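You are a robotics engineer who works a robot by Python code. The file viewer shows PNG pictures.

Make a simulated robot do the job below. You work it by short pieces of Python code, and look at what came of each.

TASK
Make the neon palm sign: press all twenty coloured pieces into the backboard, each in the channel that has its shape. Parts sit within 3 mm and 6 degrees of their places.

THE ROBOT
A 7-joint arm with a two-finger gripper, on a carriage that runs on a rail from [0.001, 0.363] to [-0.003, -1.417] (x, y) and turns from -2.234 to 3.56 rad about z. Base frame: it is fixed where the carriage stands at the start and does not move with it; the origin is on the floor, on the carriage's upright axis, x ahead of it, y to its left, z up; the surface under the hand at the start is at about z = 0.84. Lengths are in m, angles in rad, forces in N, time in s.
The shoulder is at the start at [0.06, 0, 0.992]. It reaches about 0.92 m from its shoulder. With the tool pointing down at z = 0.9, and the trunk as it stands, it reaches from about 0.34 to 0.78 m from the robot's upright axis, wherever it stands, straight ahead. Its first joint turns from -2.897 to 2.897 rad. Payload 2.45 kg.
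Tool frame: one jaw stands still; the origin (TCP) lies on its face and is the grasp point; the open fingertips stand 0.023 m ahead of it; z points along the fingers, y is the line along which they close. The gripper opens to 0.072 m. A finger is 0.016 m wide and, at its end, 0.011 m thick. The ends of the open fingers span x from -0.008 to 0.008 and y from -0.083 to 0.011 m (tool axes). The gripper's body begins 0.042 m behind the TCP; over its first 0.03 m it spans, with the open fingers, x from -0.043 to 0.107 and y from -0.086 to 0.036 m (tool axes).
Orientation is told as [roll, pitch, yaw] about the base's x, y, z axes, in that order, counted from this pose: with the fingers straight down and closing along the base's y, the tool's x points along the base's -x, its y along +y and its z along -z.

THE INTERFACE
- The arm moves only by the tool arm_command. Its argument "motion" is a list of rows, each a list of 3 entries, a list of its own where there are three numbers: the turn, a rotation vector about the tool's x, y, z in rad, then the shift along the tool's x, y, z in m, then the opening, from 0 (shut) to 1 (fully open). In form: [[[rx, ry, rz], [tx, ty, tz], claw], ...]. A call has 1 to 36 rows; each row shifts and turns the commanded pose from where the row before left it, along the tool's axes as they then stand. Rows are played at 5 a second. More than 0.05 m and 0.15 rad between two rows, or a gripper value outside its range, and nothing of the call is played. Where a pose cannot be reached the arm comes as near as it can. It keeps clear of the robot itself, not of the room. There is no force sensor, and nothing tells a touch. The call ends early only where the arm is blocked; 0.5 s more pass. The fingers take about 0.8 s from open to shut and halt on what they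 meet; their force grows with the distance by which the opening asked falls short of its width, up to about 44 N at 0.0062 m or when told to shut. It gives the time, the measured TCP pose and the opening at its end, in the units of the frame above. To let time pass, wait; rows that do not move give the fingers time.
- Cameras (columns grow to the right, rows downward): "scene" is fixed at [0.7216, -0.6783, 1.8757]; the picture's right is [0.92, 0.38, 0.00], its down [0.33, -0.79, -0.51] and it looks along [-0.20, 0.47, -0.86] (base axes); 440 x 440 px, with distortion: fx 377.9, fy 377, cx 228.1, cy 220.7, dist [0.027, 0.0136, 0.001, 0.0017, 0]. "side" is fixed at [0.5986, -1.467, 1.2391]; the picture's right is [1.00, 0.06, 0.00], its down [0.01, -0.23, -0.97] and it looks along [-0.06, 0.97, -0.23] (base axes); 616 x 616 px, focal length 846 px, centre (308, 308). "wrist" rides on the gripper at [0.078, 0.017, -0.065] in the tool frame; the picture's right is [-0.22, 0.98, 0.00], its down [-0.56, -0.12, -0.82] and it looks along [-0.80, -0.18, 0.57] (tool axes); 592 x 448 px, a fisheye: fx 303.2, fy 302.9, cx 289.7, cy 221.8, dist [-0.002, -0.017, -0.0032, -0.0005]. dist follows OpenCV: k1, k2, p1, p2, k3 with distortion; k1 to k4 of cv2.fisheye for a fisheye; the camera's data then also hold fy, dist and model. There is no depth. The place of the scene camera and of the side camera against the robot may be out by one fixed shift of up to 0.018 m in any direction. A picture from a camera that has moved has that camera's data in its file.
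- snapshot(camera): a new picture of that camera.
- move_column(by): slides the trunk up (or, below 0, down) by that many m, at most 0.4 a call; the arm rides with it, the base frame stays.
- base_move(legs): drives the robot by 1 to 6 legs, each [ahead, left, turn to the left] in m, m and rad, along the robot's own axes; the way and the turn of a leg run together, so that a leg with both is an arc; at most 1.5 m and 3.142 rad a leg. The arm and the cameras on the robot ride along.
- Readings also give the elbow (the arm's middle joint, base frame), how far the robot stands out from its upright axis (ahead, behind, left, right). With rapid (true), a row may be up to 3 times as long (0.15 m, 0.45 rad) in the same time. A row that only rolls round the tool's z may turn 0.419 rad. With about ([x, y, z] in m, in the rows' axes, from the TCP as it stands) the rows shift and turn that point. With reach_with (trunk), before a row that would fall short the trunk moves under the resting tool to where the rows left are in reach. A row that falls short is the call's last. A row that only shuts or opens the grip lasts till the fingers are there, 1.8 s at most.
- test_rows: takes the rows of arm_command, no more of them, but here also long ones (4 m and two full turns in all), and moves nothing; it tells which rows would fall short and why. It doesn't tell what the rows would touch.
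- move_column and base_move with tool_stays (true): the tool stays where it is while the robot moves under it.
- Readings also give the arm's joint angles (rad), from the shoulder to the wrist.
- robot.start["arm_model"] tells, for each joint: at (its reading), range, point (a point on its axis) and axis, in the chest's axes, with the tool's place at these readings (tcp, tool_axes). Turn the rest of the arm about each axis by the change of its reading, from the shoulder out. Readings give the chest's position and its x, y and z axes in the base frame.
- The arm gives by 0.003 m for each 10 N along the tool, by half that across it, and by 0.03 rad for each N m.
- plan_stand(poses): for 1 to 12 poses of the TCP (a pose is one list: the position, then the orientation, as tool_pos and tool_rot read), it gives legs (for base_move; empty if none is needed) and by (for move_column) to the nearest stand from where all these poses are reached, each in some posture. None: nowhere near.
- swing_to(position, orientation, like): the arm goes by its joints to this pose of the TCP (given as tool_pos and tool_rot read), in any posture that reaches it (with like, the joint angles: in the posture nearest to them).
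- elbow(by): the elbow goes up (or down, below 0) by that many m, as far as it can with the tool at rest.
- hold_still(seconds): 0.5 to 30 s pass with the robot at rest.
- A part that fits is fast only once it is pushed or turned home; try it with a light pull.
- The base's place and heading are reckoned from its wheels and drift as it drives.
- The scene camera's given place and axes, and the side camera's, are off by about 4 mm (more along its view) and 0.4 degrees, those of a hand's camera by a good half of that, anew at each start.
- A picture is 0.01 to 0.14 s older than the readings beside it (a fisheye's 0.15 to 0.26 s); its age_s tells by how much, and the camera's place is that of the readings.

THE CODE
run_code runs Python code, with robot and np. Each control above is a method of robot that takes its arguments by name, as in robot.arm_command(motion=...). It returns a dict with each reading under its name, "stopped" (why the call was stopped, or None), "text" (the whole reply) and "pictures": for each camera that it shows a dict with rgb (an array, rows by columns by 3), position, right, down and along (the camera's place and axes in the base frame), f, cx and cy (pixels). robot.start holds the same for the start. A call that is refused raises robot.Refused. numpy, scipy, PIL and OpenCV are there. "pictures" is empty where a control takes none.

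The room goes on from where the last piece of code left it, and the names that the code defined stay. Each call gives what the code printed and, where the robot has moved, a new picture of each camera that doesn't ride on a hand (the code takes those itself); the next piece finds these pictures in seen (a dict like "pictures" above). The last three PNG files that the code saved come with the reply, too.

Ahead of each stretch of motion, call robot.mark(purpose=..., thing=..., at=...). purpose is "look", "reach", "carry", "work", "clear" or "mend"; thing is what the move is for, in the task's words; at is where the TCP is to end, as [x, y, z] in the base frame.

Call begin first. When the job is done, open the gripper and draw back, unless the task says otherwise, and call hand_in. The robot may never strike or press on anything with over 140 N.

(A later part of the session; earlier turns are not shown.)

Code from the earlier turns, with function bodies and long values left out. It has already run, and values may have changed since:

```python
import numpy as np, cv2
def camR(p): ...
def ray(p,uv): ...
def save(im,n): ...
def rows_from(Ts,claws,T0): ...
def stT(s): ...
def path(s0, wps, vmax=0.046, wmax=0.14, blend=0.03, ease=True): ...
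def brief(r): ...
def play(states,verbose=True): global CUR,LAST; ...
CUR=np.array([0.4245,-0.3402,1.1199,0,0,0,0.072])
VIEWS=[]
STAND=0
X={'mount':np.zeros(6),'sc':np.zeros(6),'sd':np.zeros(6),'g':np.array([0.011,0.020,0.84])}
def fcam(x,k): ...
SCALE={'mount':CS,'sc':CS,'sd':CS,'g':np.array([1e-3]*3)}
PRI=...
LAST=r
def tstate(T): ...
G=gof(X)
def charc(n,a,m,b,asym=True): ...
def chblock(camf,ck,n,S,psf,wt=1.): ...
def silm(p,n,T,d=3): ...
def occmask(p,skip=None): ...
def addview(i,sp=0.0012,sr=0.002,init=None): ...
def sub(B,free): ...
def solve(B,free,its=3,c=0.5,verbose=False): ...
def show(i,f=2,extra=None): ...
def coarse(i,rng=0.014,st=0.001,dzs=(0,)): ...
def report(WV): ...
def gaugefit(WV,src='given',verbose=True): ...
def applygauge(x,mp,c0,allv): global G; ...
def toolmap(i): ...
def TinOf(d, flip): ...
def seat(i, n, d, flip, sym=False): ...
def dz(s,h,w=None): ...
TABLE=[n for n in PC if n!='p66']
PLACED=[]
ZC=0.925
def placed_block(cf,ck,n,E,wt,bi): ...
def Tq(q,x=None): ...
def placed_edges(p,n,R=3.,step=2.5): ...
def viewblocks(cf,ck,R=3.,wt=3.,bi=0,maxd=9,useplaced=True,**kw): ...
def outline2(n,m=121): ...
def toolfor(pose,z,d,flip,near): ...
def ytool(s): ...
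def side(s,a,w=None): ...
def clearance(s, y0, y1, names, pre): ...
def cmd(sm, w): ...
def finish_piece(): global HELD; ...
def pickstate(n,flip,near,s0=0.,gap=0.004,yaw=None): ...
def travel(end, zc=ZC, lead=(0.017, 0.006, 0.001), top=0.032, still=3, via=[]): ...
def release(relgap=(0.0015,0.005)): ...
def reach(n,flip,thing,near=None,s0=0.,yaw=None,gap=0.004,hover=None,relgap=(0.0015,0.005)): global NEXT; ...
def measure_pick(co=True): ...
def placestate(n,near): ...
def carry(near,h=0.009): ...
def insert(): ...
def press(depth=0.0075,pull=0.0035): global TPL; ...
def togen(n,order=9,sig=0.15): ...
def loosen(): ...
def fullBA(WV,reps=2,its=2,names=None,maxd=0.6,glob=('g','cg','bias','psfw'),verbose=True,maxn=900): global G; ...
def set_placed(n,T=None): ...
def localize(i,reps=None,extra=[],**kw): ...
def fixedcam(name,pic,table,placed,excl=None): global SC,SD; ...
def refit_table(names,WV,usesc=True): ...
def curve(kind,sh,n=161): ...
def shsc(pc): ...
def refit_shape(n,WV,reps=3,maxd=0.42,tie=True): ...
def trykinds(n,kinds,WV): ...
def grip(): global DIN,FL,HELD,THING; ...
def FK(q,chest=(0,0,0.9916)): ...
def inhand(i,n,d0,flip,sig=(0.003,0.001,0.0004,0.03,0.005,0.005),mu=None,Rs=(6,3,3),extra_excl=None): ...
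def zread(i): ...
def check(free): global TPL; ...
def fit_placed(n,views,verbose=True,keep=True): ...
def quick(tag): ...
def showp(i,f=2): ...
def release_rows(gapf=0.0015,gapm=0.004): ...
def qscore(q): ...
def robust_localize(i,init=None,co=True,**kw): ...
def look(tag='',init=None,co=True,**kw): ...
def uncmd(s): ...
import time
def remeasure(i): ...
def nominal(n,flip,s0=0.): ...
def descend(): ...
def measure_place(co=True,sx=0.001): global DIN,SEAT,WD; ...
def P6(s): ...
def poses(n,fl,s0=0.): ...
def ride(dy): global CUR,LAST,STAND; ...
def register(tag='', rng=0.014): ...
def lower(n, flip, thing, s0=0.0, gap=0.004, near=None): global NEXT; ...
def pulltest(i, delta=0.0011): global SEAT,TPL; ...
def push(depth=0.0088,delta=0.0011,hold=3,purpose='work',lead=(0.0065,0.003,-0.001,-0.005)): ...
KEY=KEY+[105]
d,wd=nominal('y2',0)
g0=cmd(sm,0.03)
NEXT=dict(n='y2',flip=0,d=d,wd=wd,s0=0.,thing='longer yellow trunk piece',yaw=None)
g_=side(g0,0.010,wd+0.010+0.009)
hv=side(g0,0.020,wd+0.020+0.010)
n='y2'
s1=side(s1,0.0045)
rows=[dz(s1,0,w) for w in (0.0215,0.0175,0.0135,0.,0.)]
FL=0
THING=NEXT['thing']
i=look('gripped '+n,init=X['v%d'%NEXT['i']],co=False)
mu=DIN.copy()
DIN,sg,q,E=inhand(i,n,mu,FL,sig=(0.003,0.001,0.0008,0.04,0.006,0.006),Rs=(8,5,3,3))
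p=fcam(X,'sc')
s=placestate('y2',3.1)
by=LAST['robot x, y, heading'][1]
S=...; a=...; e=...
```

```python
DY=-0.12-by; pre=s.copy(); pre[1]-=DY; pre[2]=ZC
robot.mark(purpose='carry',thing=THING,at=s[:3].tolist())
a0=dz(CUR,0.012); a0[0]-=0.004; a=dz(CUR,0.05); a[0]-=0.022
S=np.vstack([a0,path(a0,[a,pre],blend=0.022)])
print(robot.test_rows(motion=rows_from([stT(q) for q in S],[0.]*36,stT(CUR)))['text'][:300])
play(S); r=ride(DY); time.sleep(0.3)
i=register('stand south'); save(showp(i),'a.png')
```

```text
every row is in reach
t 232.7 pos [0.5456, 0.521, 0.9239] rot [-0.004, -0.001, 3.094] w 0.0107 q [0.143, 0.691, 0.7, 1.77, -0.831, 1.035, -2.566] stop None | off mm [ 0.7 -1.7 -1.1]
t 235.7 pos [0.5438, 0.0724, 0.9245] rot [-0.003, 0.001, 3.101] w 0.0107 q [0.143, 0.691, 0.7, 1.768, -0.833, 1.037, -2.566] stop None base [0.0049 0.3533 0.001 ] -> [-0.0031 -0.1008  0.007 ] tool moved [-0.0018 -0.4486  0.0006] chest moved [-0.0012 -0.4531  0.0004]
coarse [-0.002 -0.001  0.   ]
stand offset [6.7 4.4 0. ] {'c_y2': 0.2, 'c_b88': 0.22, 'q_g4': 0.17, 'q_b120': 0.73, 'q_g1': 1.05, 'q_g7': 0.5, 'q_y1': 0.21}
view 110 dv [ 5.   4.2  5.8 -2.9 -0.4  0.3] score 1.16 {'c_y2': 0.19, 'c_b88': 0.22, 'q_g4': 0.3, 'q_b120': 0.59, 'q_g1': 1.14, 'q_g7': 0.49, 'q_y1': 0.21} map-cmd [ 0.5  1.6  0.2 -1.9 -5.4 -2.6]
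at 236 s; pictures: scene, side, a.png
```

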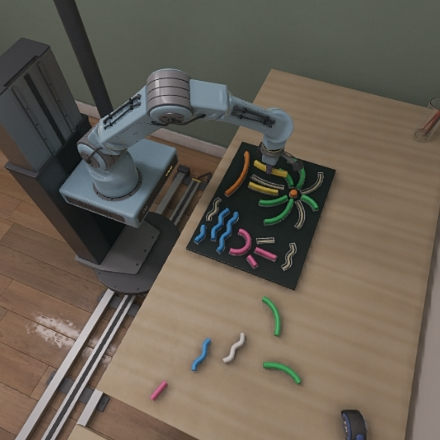

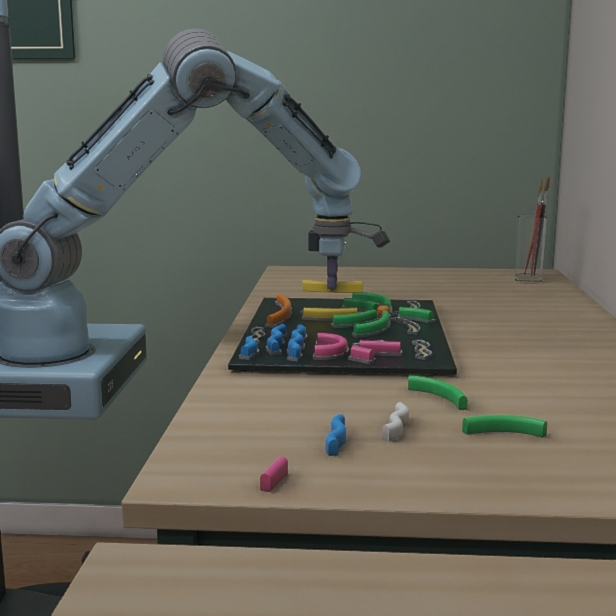

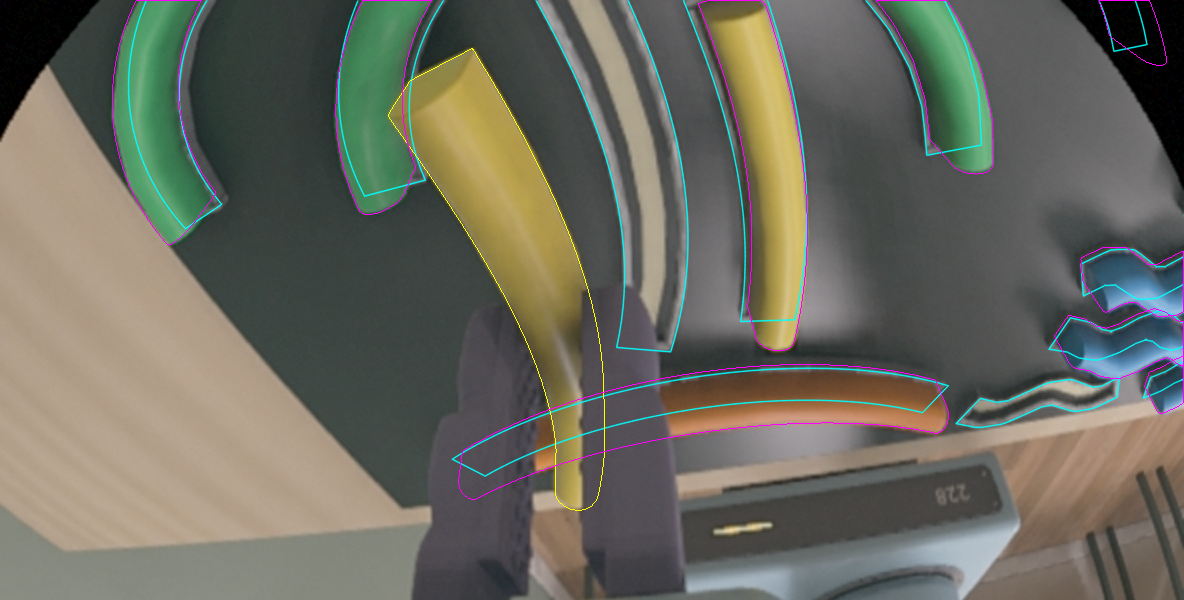

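```python
s_='''
def resync(i):
    global CUR
    k='st%d'%STAND; dvb=camR(VIEWS[i]).T@X['v%d'%i][:3]; e=dvb[:2]-np.array([0.,0.001])
    X[k][:2]+=e; CUR[:2]-=e; VIEWS[i]['cur']=CUR.copy(); addview(i,sp=0.0012,sr=0.003); sg,q=robust_localize(i)
    print('stand',(X[k]*1000).round(1),'dv',(X['v%d'%i]*1000).round(1),'score %.2f'%qscore(q),'map-cmd',((tstate(toolmap(i))-uncmd(CUR)[:6]+np.pi)%(2*np.pi)*1000-np.pi*1000).round(1),'read-cmd',((np.array(LAST['tool_pos'])-CUR[:3])*1000).round(1))
'''
open('lib31.py','w').write(s_); exec(s_)
resync(110); KEY=KEY+[110]
fit_placed('isl',[110],keep=False); fit_placed('y1',[110],keep=False); fit_placed('g7',[110],keep=False)
d,sg,q,E=inhand(110,'y2',DIN,FL,sig=(0.001,0.0007,0.0002,0.015,0.003,0.003)); print((d*1000).round(2),q); DIN=(d+DIN)/2
SEAT=seat(110,'y2',DIN,FL); h=0.009; e=dz(SEAT,h)
play([dz(SEAT,0.036)*0.5+0.5*np.r_[CUR[:2],SEAT[2]+0.040,CUR[3:]],dz(SEAT,0.029),dz(e,0.009),dz(e,0.002),e,e,e])
i=measure_place(); save(showp(i),'b.png')
```

```text
stand [-1.5  0.3  0. ] dv [-0.8  0.6  0.4 -0.5 -0.8  0.4] score 1.13 map-cmd [ 0.3  1.6  0.2 -2.3 -5.  -0.3] read-cmd [-1.3 -0.3 -0.5]
   seated y1 off [-0.04  0.03 -2.52  0.52 -0.61] +- [0.39 0.14 2.56 0.52 9.62] bias [0.15] [(100, 0.18)]
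   seated g7 off [-0.43 -0.16  4.95  1.38  0.58] +- [0.47 0.64 7.72 1.05 9.86] bias [0.23] [(66, 0.23)]
[ 0.05 -4.37 30.09 17.91 -1.38  1.8 ] (131, 0.25, 0.02)
   piece to channel: dx 0.84 dy -21.79 dz -40.53 mm, turn 2.8 mrad; tilt [1.1 3.8]
t 237.1 pos [0.5437, 0.0509, 0.8926] rot [-0.003, 0.001, 3.101] w 0.0107 q [0.168, 0.728, 0.67, 1.815, -0.852, 0.946, -2.536] stop None | off mm [-2.3  0.  -0.9]
view 111 over y2 dv [-0.6  0.3 -0.7 -1.1 -2.6  0.9] sg [0.1  0.1  0.05] score 1.07 {'c_y2': 0.22, 'c_b88': 0.28, 'q_g4': 0.32, 'q_g1': 0.77, 'q_isl': 0.38, 'q_g7': 0.33, 'q_y1': 0.45}
   map-cmd [ 0.7  1.6  0.1 -5.9 -5.7 -2.4]
   held [-0.01 -4.28 30.06 14.77 -1.54  1.9 ] (82, 0.25, 0.08) change [ 0.06  0.11 -0.01 -2.68 -0.29  0.49]
   piece to channel: dx -0.44 dy 0.04 dz -8.95 mm, turn 1.7 mrad; tilt [-0.8  4.3]
at 237 s; pictures: scene, side, b.png
```

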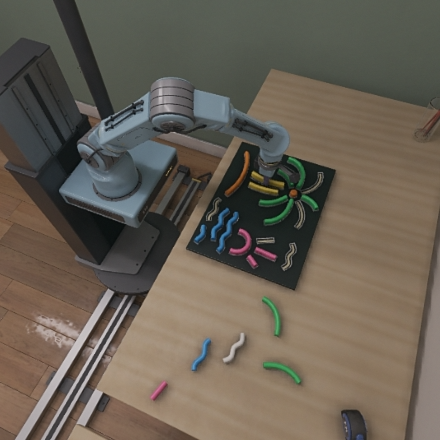

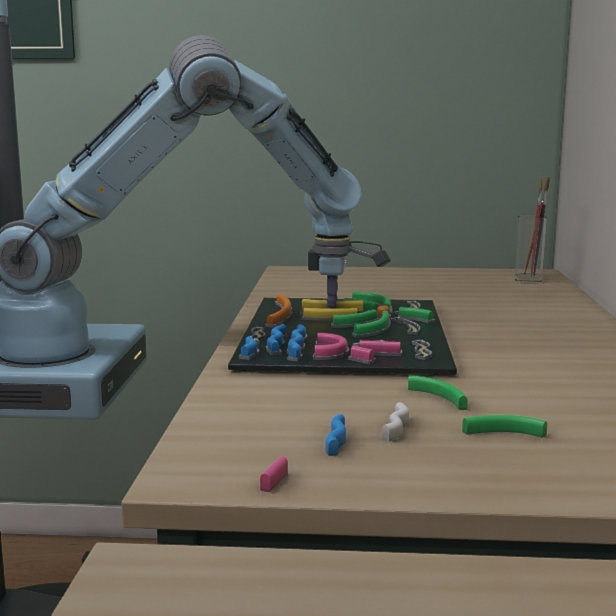

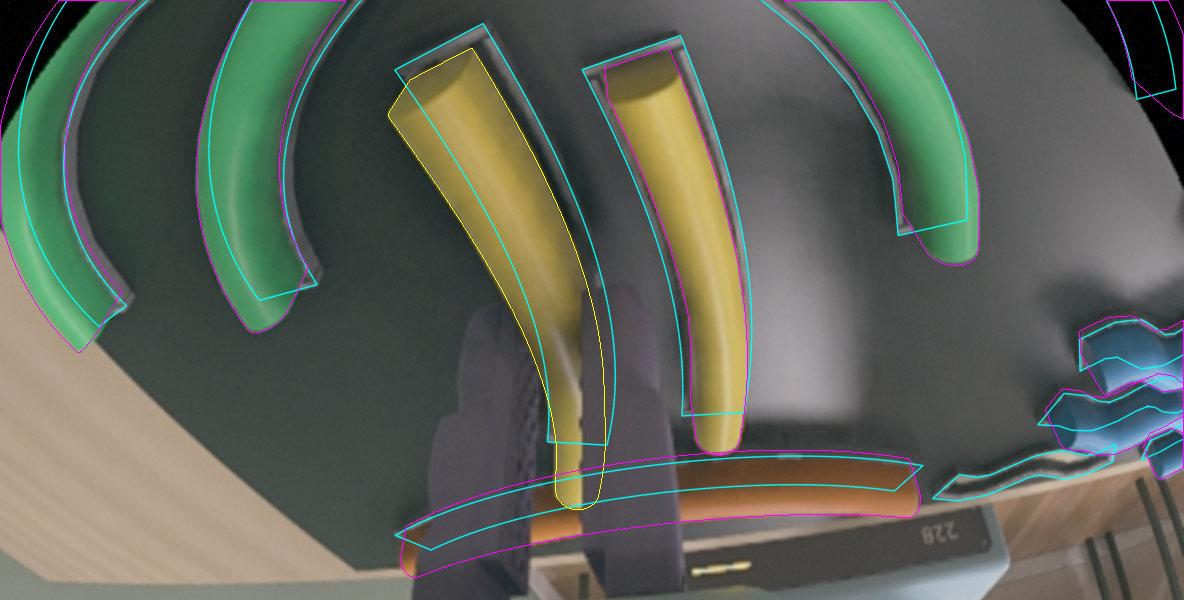

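```python
i,ok=push(); save(showp(i),'a.png')
for n in ('isl','y1','g7','g1'): fit_placed(n,[110,111,i],keep=False)
```

```text
t 238.6 pos [0.5438, 0.0511, 0.8858] rot [-0.007, 0.001, 3.102] w 0.0107 q [0.164, 0.742, 0.661, 1.82, -0.859, 0.923, -2.52] stop None | off mm [-1.8  0.2  9.6]
view 112 press y2 dv [-0.4  0.7  0.1 -0.3 -3.8  1.6] sg [0.08 0.09 0.05] score 1.04 {'c_y2': 0.29, 'c_b88': 0.25, 'q_g4': 0.24, 'q_g1': 0.64, 'q_g7': 0.39, 'q_y1': 0.32}
   map-cmd [ 0.4  1.2  9.7 -7.8 -8.8  2.4]
   piece to channel: dx 0.19 dy 0.29 dz -1.23 mm, turn 1.9 mrad; tilt [4.  7.5]
t 239.9 pos [0.5441, 0.0512, 0.8859] rot [-0.002, 0.0, 3.102] w 0.0107 q [0.162, 0.74, 0.661, 1.82, -0.857, 0.929, -2.522] stop None | off mm [-1.5  0.3 -1. ]
view 113 pull y2 dv [-0.3  0.4 -0.4 -0.3 -3.7 -0.8] sg [0.09 0.09 0.05] score 1.10 {'c_y2': 0.3, 'c_b88': 0.26, 'q_g4': 0.25, 'q_g1': 0.84, 'q_g7': 0.31, 'q_y1': 0.32}
   map-cmd [ 0.7  1.4 -1.  -7.3 -6.1 -0.6]
   FAST depth 1.23 moved [0.24 0.09 0.05] read rise [-0.   0.1  1. ]
   seated isl off [-0.24  0.56 -1.3   0.6  -0.38] +- [0.37 0.58 9.09 0.39 7.64] bias [0.17] [(20, 0.14), (14, 0.16)]
   seated y1 off [-0.09 -0.05 -3.65  0.41  3.41] +- [0.26 0.04 1.11 0.22 4.68] bias [0.08] [(103, 0.19), (178, 0.19), (187, 0.26)]
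   seated g7 off [-0.46  0.1   3.82  0.62  1.15] +- [0.26 0.35 4.73 0.24 7.46] bias [0.29] [(69, 0.25), (98, 0.21), (98, 0.2)]
   seated g1 off [-0.59  0.42  2.59  0.03  0.19] +- [0.33 0.58 8.65 0.48 8.17] bias [0.23] [(45, 1.03), (40, 0.35), (32, 0.38)]
at 240 s; pictures: scene, side, a.png
```

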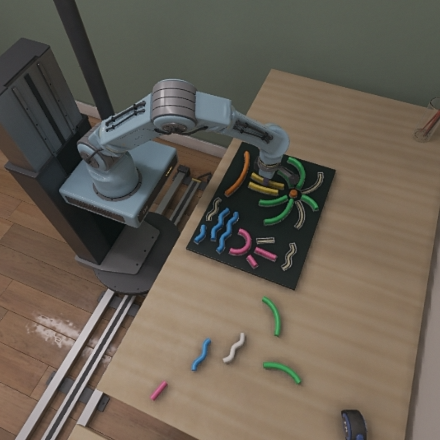

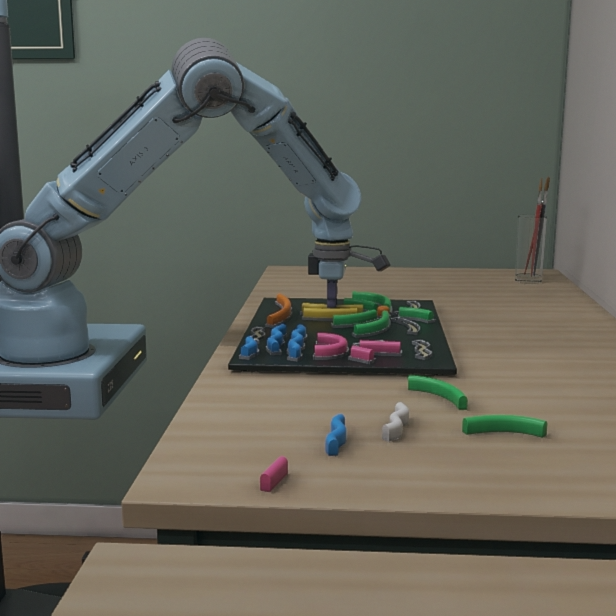

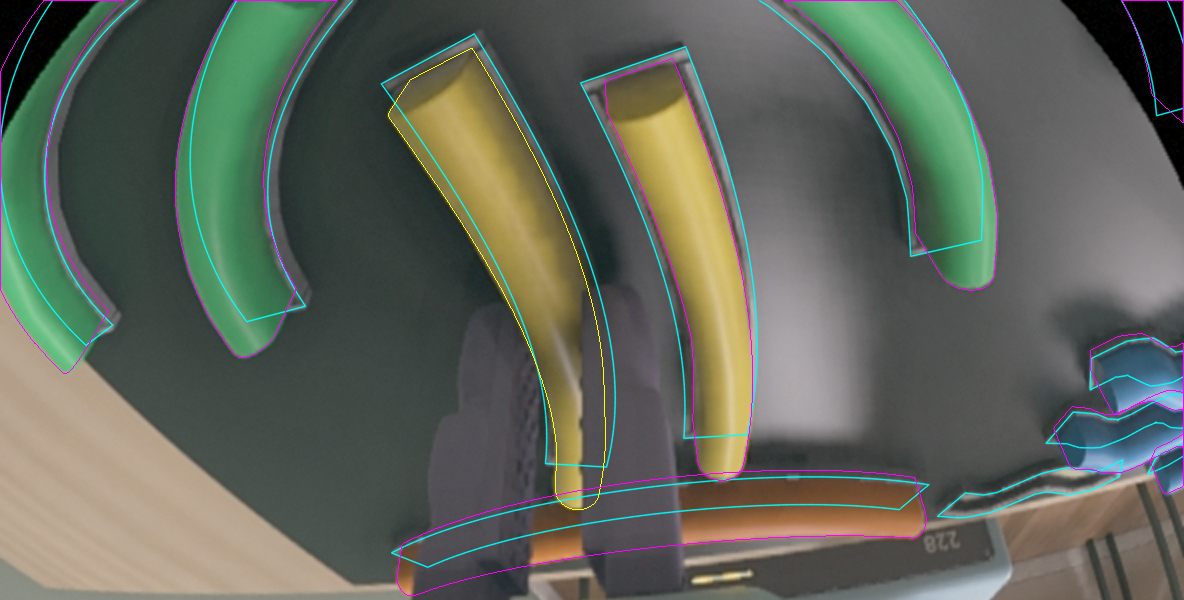

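```python
reach('g2',1,'green leaf',near=2.21)
i=measure_pick(); save(showp(i),'a.png')
```

```text
g2 pick [ 0.7109 -0.3461  0.8715  2.2121  0.      0.    ] clear [(79.0, 'wh'), (104.2, 'wh')]
t 244.7 pos [0.7066, -0.3501, 0.8689] rot [-0.003, -0.002, 2.217] w 0.0230 q [0.525, 1.131, 0.4, 0.86, -0.791, 1.433, -2.826] stop None | off mm [-2.  -0.1 -1.6]
view 114 at g2 dv [-0.3 -1.4 -0.4 -4.3 -1.3  1.4] sg [0.09 0.1  0.11] score 0.88 {'p_g2': 0.54, 'p_wh': 0.57, 'q_b58': 0.25}
   map-cmd [  0.7  -0.5  -2.2   0.9  -3.8 -10. ]
   in tool: map [ -1.1 -10.   27.4 -51.3  -4.    9.9] seen [ -1.3 -10.   27.5 -52.6  -4.2  10.5] (231, 0.51, 0.06) wanted [ -0.   -5.1  30.6 -52.2   0.    0. ]
   shift [3.  4.3 3.1 0.4 0.  0. ]
at 245 s; pictures: scene, side, a.png
```

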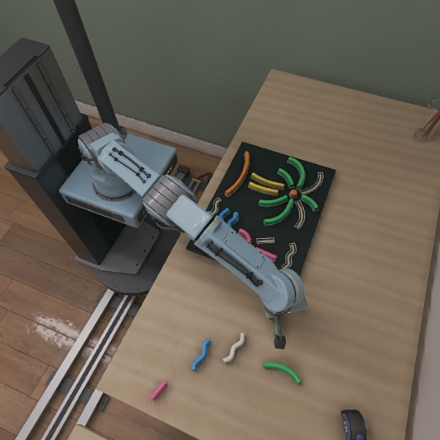

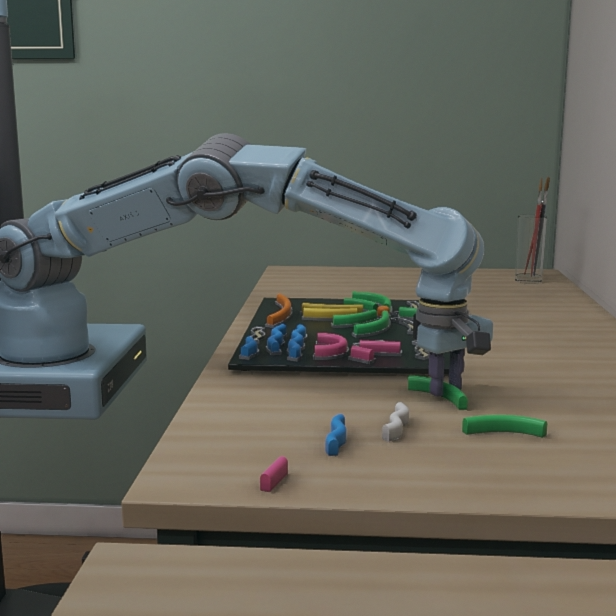

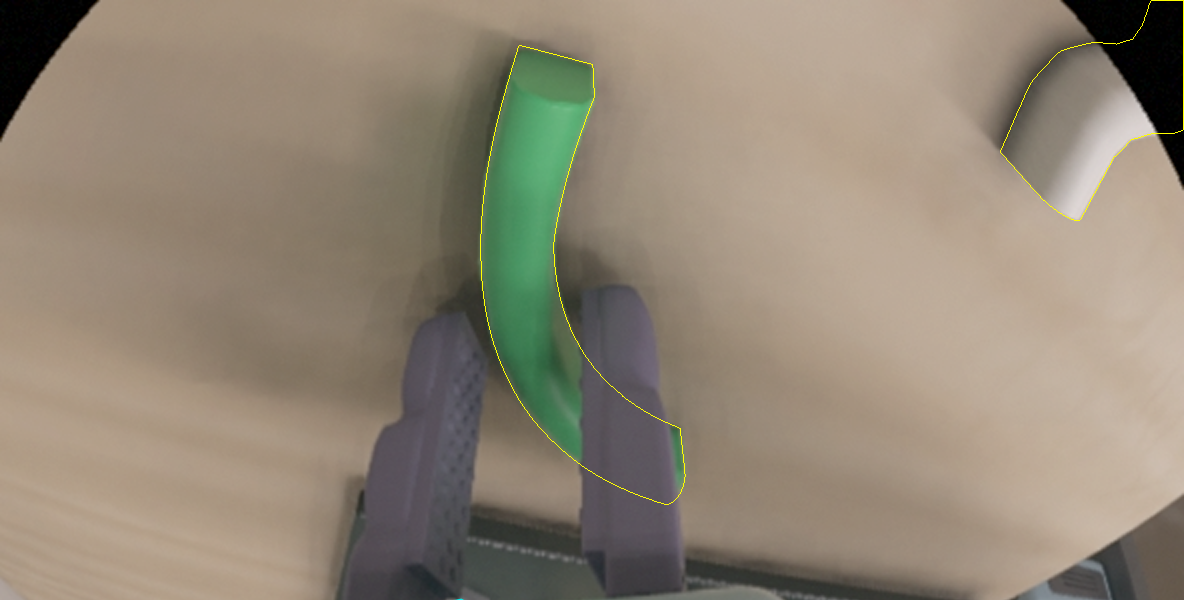

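```python
KEY=KEY+[114]
NEXT['dl'][2]*=0.9
i=grip(); save(showp(i),'a.png')
carry(1.19); i=measure_place(); save(showp(i),'b.png')
```

```text
t 245.8 pos [0.7091, -0.3468, 0.8711] rot [-0.003, -0.002, 2.217] w 0.0109 q [0.517, 1.131, 0.398, 0.852, -0.792, 1.443, -2.824] stop None | off mm [-2.  -0.6 -2.2]
view 115 gripped g2 dv [-2.4 -0.3  0.6 -3.  -0.4  0.1] sg [0.44 0.32 0.4 ] score 0.71 {'p_wh': 0.21, 'q_b58': 0.32}
   map-cmd [ 1.   0.3 -2.4  2.8 -2.4 -7.6]
   held [ -0.23  -5.11  30.04 -48.94   0.88   2.06] +- [0.15 0.08 0.23 1.29 3.49 3.08] (205, 0.59, 0.32) hz 30.04
g2 place [0.693  0.1115 0.8846 1.1937 0.     0.    ] clear [(23.0, 'g1'), (44.9, 'g1')]
t 249.5 pos [0.694, 0.1091, 0.8947] rot [0.002, -0.002, 1.198] w 0.0109 q [-0.201, 0.997, 0.244, 1.04, -0.599, 1.33, -1.129] stop None | off mm [ 0.1 -0.9  2.1]
view 116 over g2 dv [ 0.6  0.7  0.8 -5.  -0.6  3.9] sg [0.16 0.18 0.11] score 1.24 {'c_g2': 0.27, 'q_g1': 0.58, 'q_g6': 0.42, 'q_g7': 0.63}
   map-cmd [ 2.3  0.   1.5  2.9  1.4 -6.5]
   held [ -0.11  -5.02  30.04 -47.75  -0.62   1.51] (211, 0.56, 0.35) change [ 0.12  0.09 -0.01  1.19 -1.51 -0.55]
   piece to channel: dx -1.60 dy 1.03 dz -9.50 mm, turn -2.1 mrad; tilt [4.9 1.3]
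at 250 s; pictures: scene, side, a.png, b.png
```

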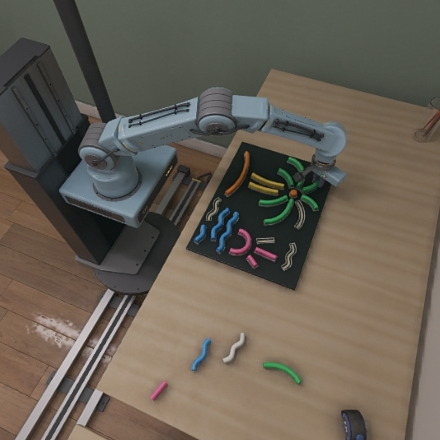

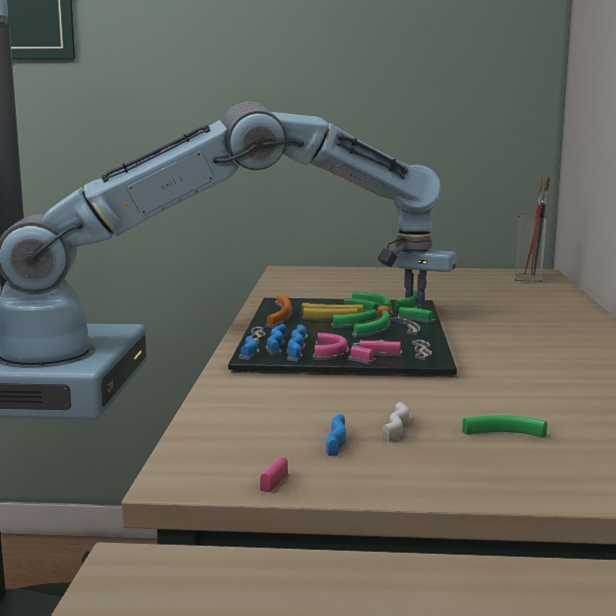

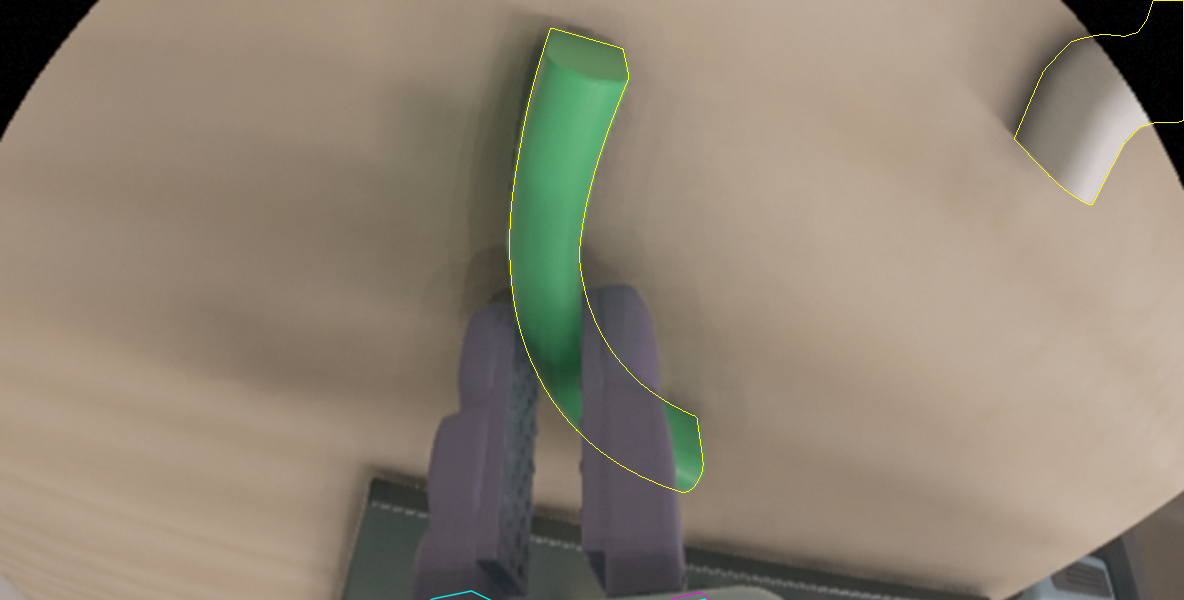

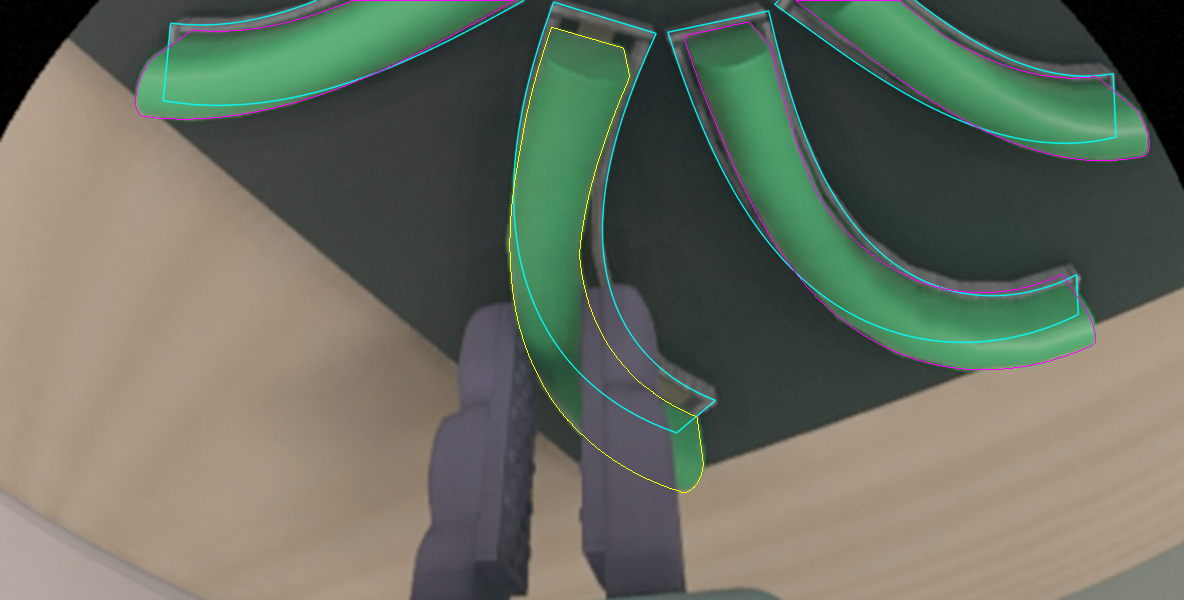

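```python
SEAT[:2]=CUR[:2]+0.9*(SEAT[:2]-CUR[:2])
i,ok=push(delta=0.0009,lead=(0.007,0.0055,0.003,-0.001,-0.005)); save(showp(i),'a.png')
for n in ('g6','g7','g1'): fit_placed(n,[116,i],keep=False)
```

```text
t 251.2 pos [0.692, 0.1105, 0.8844] rot [-0.002, -0.006, 1.193] w 0.0109 q [-0.202, 1.004, 0.244, 1.059, -0.59, 1.292, -1.103] stop None | off mm [-0.5 -0.4  8.9]
view 117 press g2 dv [-0.2  1.3  2.4 -4.6  3.6  1.2] sg [0.15 0.19 0.11] score 1.31 {'c_g2': 0.25, 'q_g1': 0.68, 'q_g6': 0.5, 'q_g7': 0.61}
   map-cmd [  2.    0.3   9.5   1.4  -3.8 -10.6]
   piece to channel: dx -0.08 dy -0.28 dz -0.42 mm, turn 1.5 mrad; tilt [ 8.7 -4. ]
t 252.5 pos [0.692, 0.1105, 0.8844] rot [-0.004, -0.004, 1.193] w 0.0109 q [-0.202, 0.998, 0.244, 1.066, -0.588, 1.288, -1.101] stop None | off mm [-0.5 -0.4 -1.5]
view 118 pull g2 dv [-0.3  1.4  2.4 -4.2  3.4  1.3] sg [0.14 0.19 0.1 ] score 1.38 {'c_g2': 0.26, 'q_g1': 0.68, 'q_g6': 0.53, 'q_g7': 0.69}
   map-cmd [ 2.   0.4 -0.9  1.2 -2.6 -9.9]
   FAST depth 0.42 moved [-0.01  0.   -0.02] read rise [-0.   0.   1.3]
   seated g6 off [-0.12  0.28  1.45  0.68 -9.99] +- [0.65 0.1  5.01 0.62 8.51] bias [0.34] [(127, 0.38), (126, 0.4)]
   seated g7 off [-0.33 -0.05  8.06  0.99 -0.91] +- [0.6  0.6  9.16 0.71 8.67] bias [0.26] [(100, 0.28), (99, 0.3)]
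   seated g1 off [-0.26  0.04  8.75  0.79  1.88] +- [0.12 0.42 2.92 0.36 3.  ] bias [0.16] [(176, 0.51), (190, 0.48)]
at 253 s; pictures: scene, side, a.png
```

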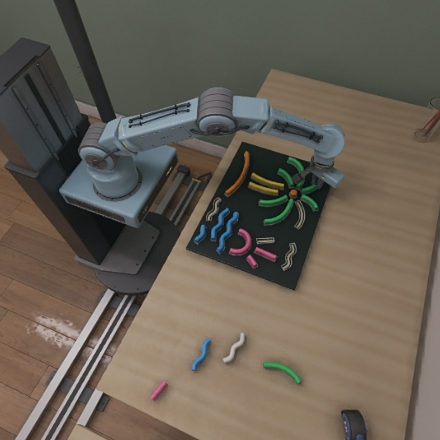

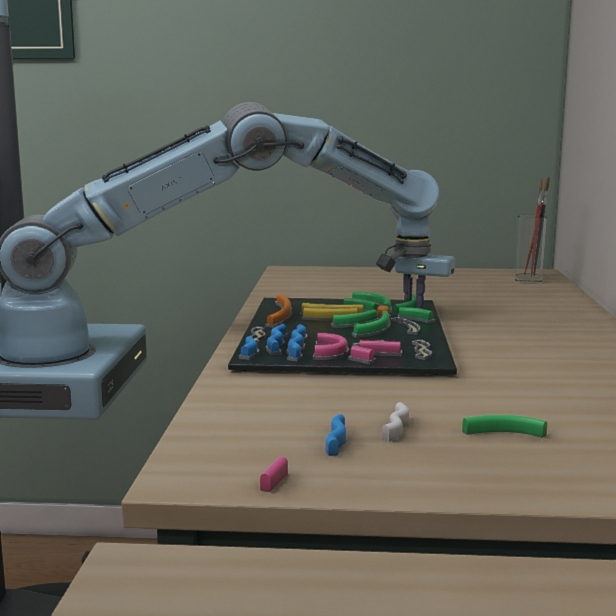

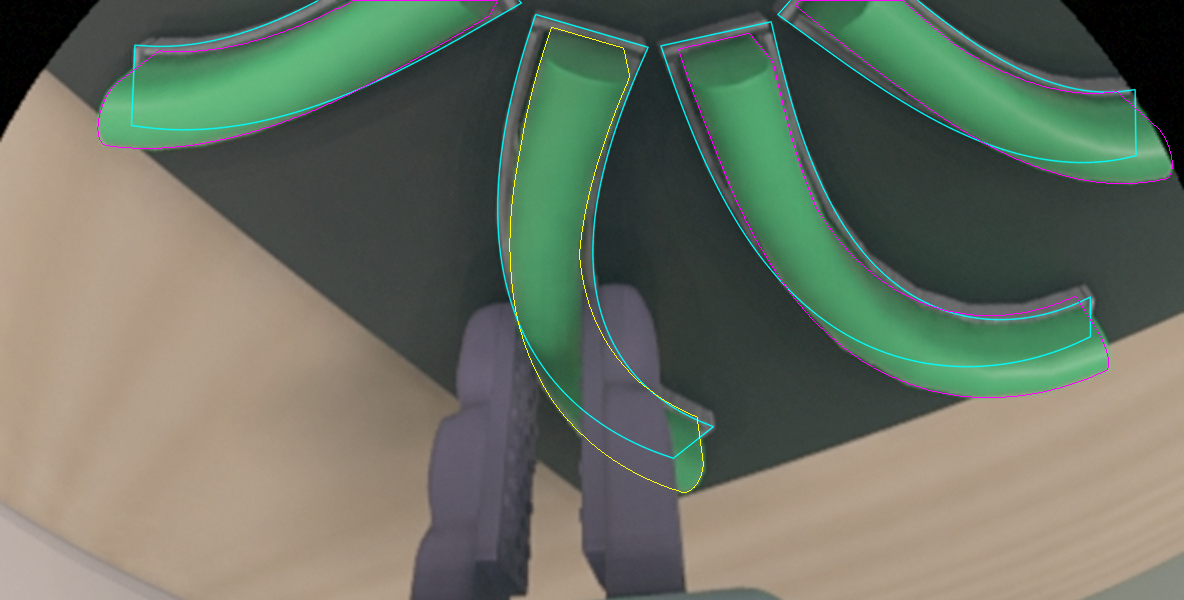

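```python
for s0 in (0,0.008,0.012):
    d,wd=nominal('g3',0,s0); sm=toolfor(X['c_g3'],0.8546,d,0,0.); sp=toolfor(X['p_g3'],0.84,d,0,0.)
    print(s0,sp.round(3),sm.round(3),clearance(sm,0.0015,wd+0.005,PLACED,'q_'))
s_='''
def ride(dy):
    # drive along the rail with the arm riding; keep the commanded pose and the map in step
    global STAND,CUR,LAST
    t0=np.array(LAST['tool_pos']); c0=np.array(LAST['chest position'])
    r=robot.base_move(legs=[[0.,float(dy),0.]]); c1=np.array(r['chest position'])
    print(brief(r),'chest',c0,'->',c1,'tool moved',(np.array(r['tool_pos'])-t0).round(4))
    if r['stopped']: print(r['text'])
    CUR=CUR.copy(); CUR[:2]+=(c1-c0)[:2]; LAST=r
    old=X['st%d'%STAND].copy() if STAND else np.zeros(3); STAND+=1; k='st%d'%STAND
    X[k]=old; SCALE[k]=np.array([1e-3,1e-3,2e-3]); PRI[k]=(old.copy(),np.array([0.002,0.01,0.003])); return r
'''
open('lib32.py','w').write(s_); exec(s_)
KEY=KEY+[116]
g_,d,wd=pickstate('wh',1,1.35); NEXT=dict(n='wh',flip=1,d=d,wd=wd,s0=0.,thing='white wave',yaw=None)
DY=-0.237; pre=g_.copy(); pre[1]-=DY-(-0.006); pre[2]=ZC
release()
robot.mark(purpose='reach',thing='white wave',at=g_[:3].tolist())
a=CUR.copy(); a[2]=ZC
play(path(CUR,[a,pre],blend=0.022))
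r=ride(DY); time.sleep(0.3)
i=register('stand far south'); resync(i); save(showp(i),'a.png')
```

```text
0 [ 0.775 -0.461  0.871 -0.003  0.     0.   ] [ 0.692 -0.014  0.885 -1.253  0.     0.   ] [(22.7, 'g6'), (15.4, 'g5')]
0.008 [ 0.767 -0.462  0.871  0.096  0.     0.   ] [ 0.689 -0.006  0.885 -1.154  0.     0.   ] [(20.5, 'g6'), (12.3, 'g5')]
0.012 [ 0.763 -0.462  0.871  0.144  0.     0.   ] [ 0.687 -0.002  0.885 -1.106  0.     0.   ] [(19.3, 'g6'), (10.6, 'g5')]
wh pick [ 0.638  -0.4681  0.8715  1.3486  0.      0.    ] clear [(39.5, 'b88'), (52.6, 'g3')]
t 256.9 pos [0.633, -0.2367, 0.9277] rot [0.002, -0.008, 1.345] w 0.0253 q [0.421, 0.761, 0.295, 1.442, -0.548, 1.145, -1.716] stop None | off mm [-2.   1.   2.7]
t 258.9 pos [0.6321, -0.4696, 0.9263] rot [0.002, -0.008, 1.343] w 0.0254 q [0.419, 0.761, 0.295, 1.443, -0.548, 1.143, -1.716] stop None chest [-0.0004 -0.1007  0.9908] -> [ 0.0004 -0.3329  0.9913] tool moved [-0.0009 -0.2329 -0.0014]
coarse [0.002 0.001 0.   ]
stand offset [-1.3 -2.3  0. ] {'p_g3': 0.24, 'p_b88': 0.5, 'p_wh': 0.44, 'q_b58': 0.44, 'q_b120': 0.43, 'q_b146': 0.59, 'q_sun': 0.17}
view 119 dv [-1.   2.6  2.9 -0.9  0.2 -0. ] score 0.98 {'p_g3': 0.23, 'p_b88': 0.5, 'p_wh': 0.44, 'q_b58': 0.44, 'q_b120': 0.42, 'q_b146': 0.88, 'q_sun': 0.17} map-cmd [ 0.2  1.6  2.2 -4.8  2.2 -5.8]
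stand [ 1.3 -0.2  0. ] dv [ 0.4  1.1  0.5 -0.2  0.3  0.2] score 0.94 map-cmd [ 0.2  1.6  2.2 -4.8  2.6 -5.2] read-cmd [-1.1  2.4  1.3]
at 259 s; pictures: scene, side, a.png
```

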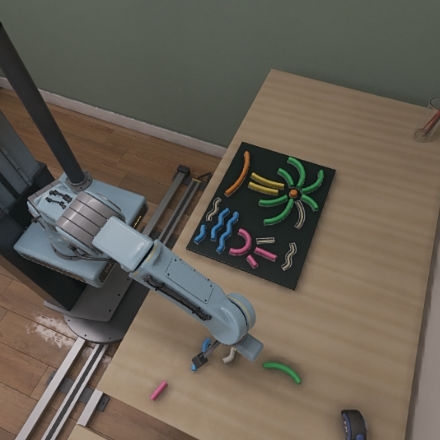

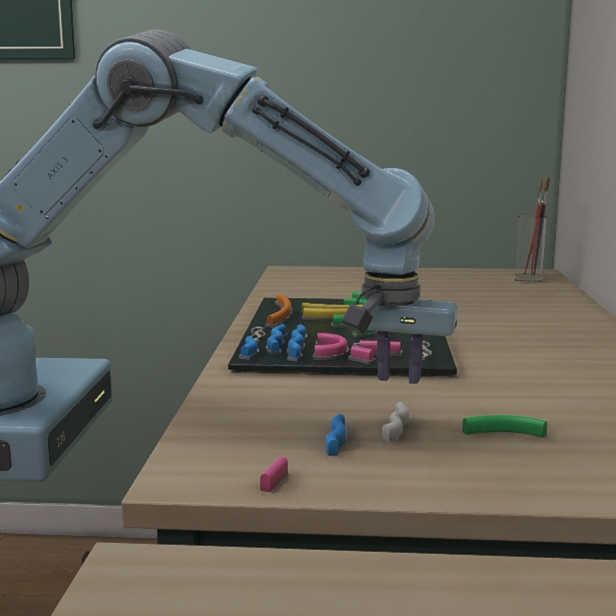

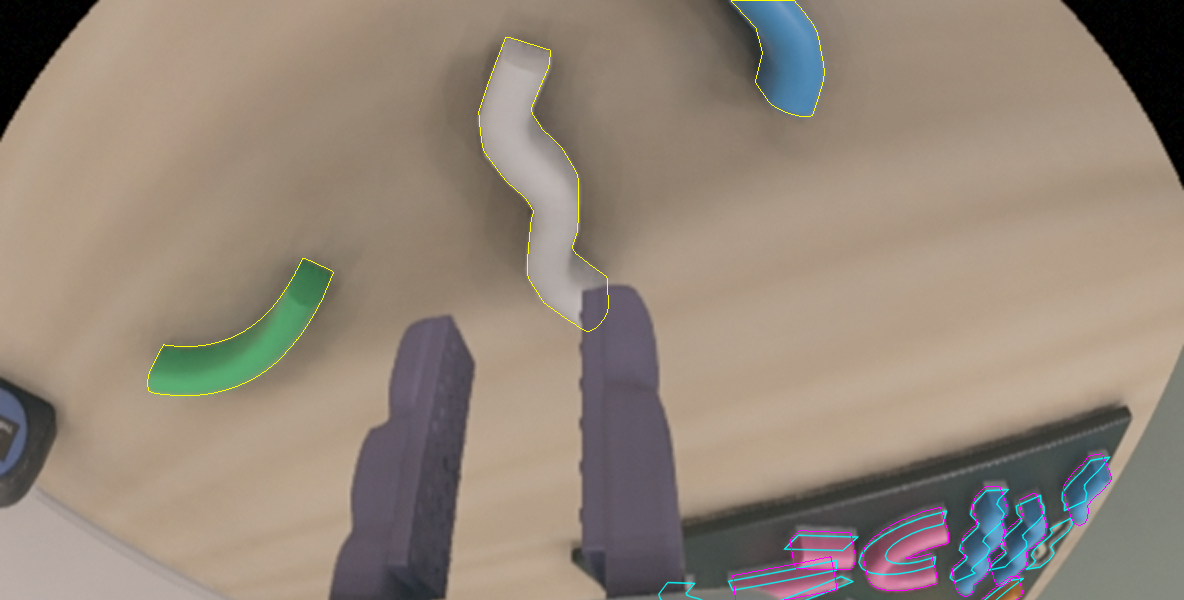

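```python
KEY=KEY+[119]
old={k:X[k].copy() for n in ('wh','b88','g3') for k in ('s_'+n,'p_'+n,'c_'+n)}
sg,tags,allr=fullBA(KEY,names=['wh','b88','g3'],glob=(),maxd=0.55,maxn=600,reps=2,its=2,verbose=False)
print([(t,round(float(np.sqrt(np.mean(r**2))),2)) for t,r in zip(tags,allr) if t[1][2:] in ('wh',)])
for k in old: print(k,X[k].round(4),'chg',((X[k]-old[k])*1000).round(1))
lower('wh',1,'white wave'); i=measure_pick(); save(showp(i),'a.png')
```

```text
[((0, 'p_wh'), 0.4), ((0, 'c_wh'), 0.17), ((1, 'p_wh'), 0.49), ((1, 'c_wh'), 0.15), ((6, 'p_wh'), 0.25), ((6, 'c_wh'), 0.15), ((8, 'p_wh'), 0.5), ((8, 'c_wh'), 0.22), ((12, 'p_wh'), 0.37), ((12, 'c_wh'), 0.2), ((14, 'c_wh'), 0.19), ((17, 'p_wh'), 0.34), ((19, 'p_wh'), 0.47), ((19, 'c_wh'), 0.19), ((21, 'p_wh'), 0.44), ((23, 'c_wh'), 0.18), ((31, 'c_wh'), 0.2), ((63, 'c_wh'), 0.19), ((73, 'c_wh'), 0.18), ((80, 'c_wh'), 0.19), ((91, 'c_wh'), 0.22), ((114, 'p_wh'), 0.59), ((119, 'p_wh'), 0.37)]
s_wh [ 0.0935  0.4236 -0.0031  0.6723  0.0348 -0.8744  0.0264  0.3041  0.034  -0.0944] chg [ -0.3   1.8  -9.4  11.4  -4.3   8.    1.7   5.5 -12.2   6.8]
p_wh [ 0.6425 -0.4691  1.3342] chg [-0.1  0.1 -4. ]
c_wh [ 0.6924 -0.1682  1.568 ] chg [ 0.   0.  -0.3]
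s_b88 [ 0.0841  0.005   0.0561 -1.5688] chg [ 0.1 -0.   0.  -7.5]
p_b88 [ 0.5732 -0.5164  1.4956] chg [0.  0.  0.3]
c_b88 [ 0.425  -0.1015  1.5703] chg [ 0.   0.  -0.9]
s_g3 [ 0.1023 11.8483 -5.1849 -1.8926] chg [  0.   28.2  69.6 150.2]
p_g3 [ 0.7753 -0.4658  3.0946] chg [ 0.  -0.   0.3]
c_g3 [ 0.6876 -0.015   1.8446] chg [-0.   0.   0.3]
wh pick [ 0.6379 -0.468   0.8715  1.3451  0.      0.    ] clear [(39.4, 'b88'), (52.6, 'g3')]
t 260.3 pos [0.6312, -0.4653, 0.8713] rot [0.002, -0.008, 1.343] w 0.0254 q [0.407, 0.833, 0.283, 1.492, -0.534, 1.002, -1.641] stop None | off mm [-1.   2.8  0.8]
view 120 at wh dv [ 1.3  1.1  0.7 -1.4  1.1 -1.2] sg [0.05 0.04 0.05] score 0.67 {'p_g3': 0.24, 'p_b88': 0.19, 'p_wh': 0.43, 'q_b58': 0.5, 'q_b120': 0.36, 'q_sun': 0.22}
   map-cmd [ 0.   1.8  1.6 -1.3  0.7 -5.2]
   in tool: map [ 0.6 -9.4 31.1  9.6  0.7  5.2] seen [ 0.4 -9.4 31.3  8.2  0.9  5.2] (235, 0.31, 0.18) wanted [ 0.  -4.7 30.6 10.9  0.   0. ]
   shift [ 4.5 -1.3 -0.8  2.7  0.   0. ]
at 260 s; pictures: scene, side, a.png
```

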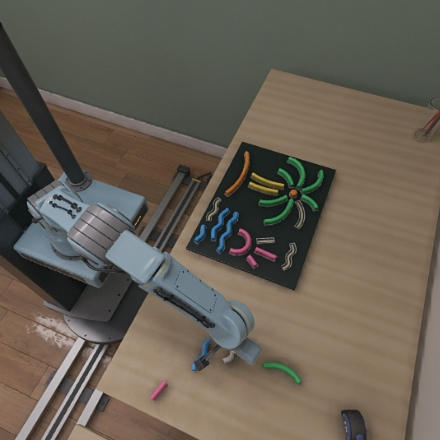

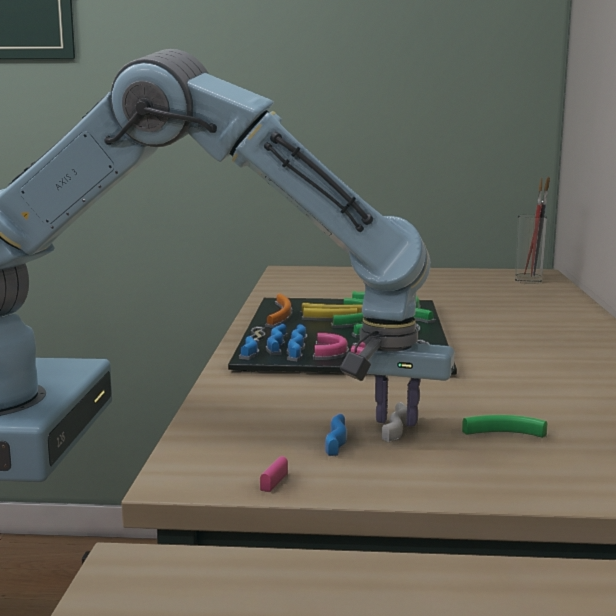

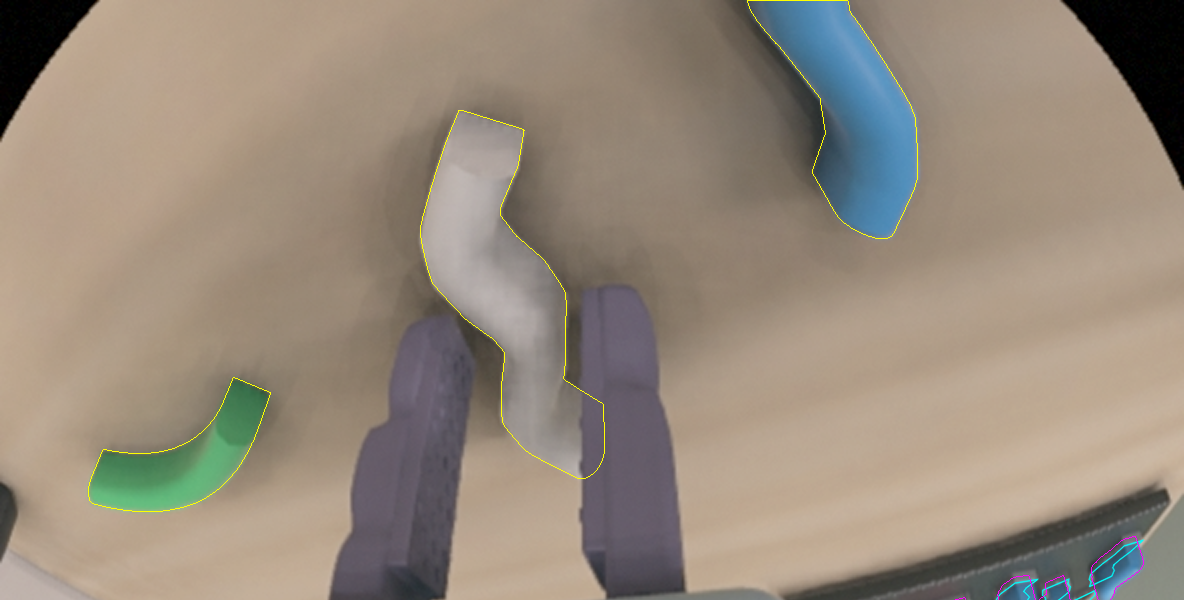

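```python
KEY=KEY+[120]
NEXT['dl'][2]*=0.5
i=grip(); save(showp(i),'a.png')
carry(1.58); i=measure_place(); save(showp(i),'b.png')
```

```text
t 261.4 pos [0.6335, -0.4669, 0.8719] rot [0.002, -0.008, 1.343] w 0.0136 q [0.407, 0.838, 0.281, 1.48, -0.536, 1.011, -1.646] stop None | off mm [-2.5  2.3  1.7]
view 121 gripped wh dv [ 2.2  1.2  0.3 -0.3 -0.8 -1. ] sg [0.08 0.06 0.07] score 0.68 {'p_g3': 0.25, 'p_b88': 0.21, 'q_b58': 0.5, 'q_b120': 0.39, 'q_sun': 0.18}
   map-cmd [-1.4  2.   1.5 -4.5  0.8 -5.9]
   held [ -0.21  -4.53  30.64 -21.47   0.21   1.28] +- [0.19 0.15 0.26 3.54 3.4  3.26] (158, 0.56, 0.22) hz 30.67
wh place [ 0.6878 -0.1683  0.8852  1.5465  0.      0.    ] clear [(17.3, 'p66'), (38.8, 'p66')]
t 264.5 pos [0.6866, -0.1688, 0.8973] rot [0.001, -0.004, 1.541] w 0.0136 q [-0.098, 0.948, 0.311, 1.157, -0.634, 1.269, -1.466] stop None | off mm [0.6 0.5 4.1]
view 122 over wh dv [ 2.2  1.9  1.  -1.1 -7.5  0.4] sg [0.09 0.06 0.09] score 0.80 {'c_p47': 0.17, 'c_g3': 0.13, 'c_wh': 0.21, 'q_p66': 0.49, 'q_g4': 0.21, 'q_b146': 0.28, 'q_sun': 0.78, 'q_isl': 0.21, 'q_g7': 0.25, 'q_y2': 0.22}
   map-cmd [  1.2   0.6   4.4 -12.4  -3.5  -4.2]
   held [ -0.09  -4.62  30.6  -15.71   0.46   1.5 ] (102, 0.66, 0.09) change [ 0.12 -0.1  -0.04  5.75  0.25  0.23]
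   piece to channel: dx -0.79 dy 0.62 dz -12.44 mm, turn 16.5 mrad; tilt [ 2.7 -3.9]
at 265 s; pictures: scene, side, a.png, b.png
```

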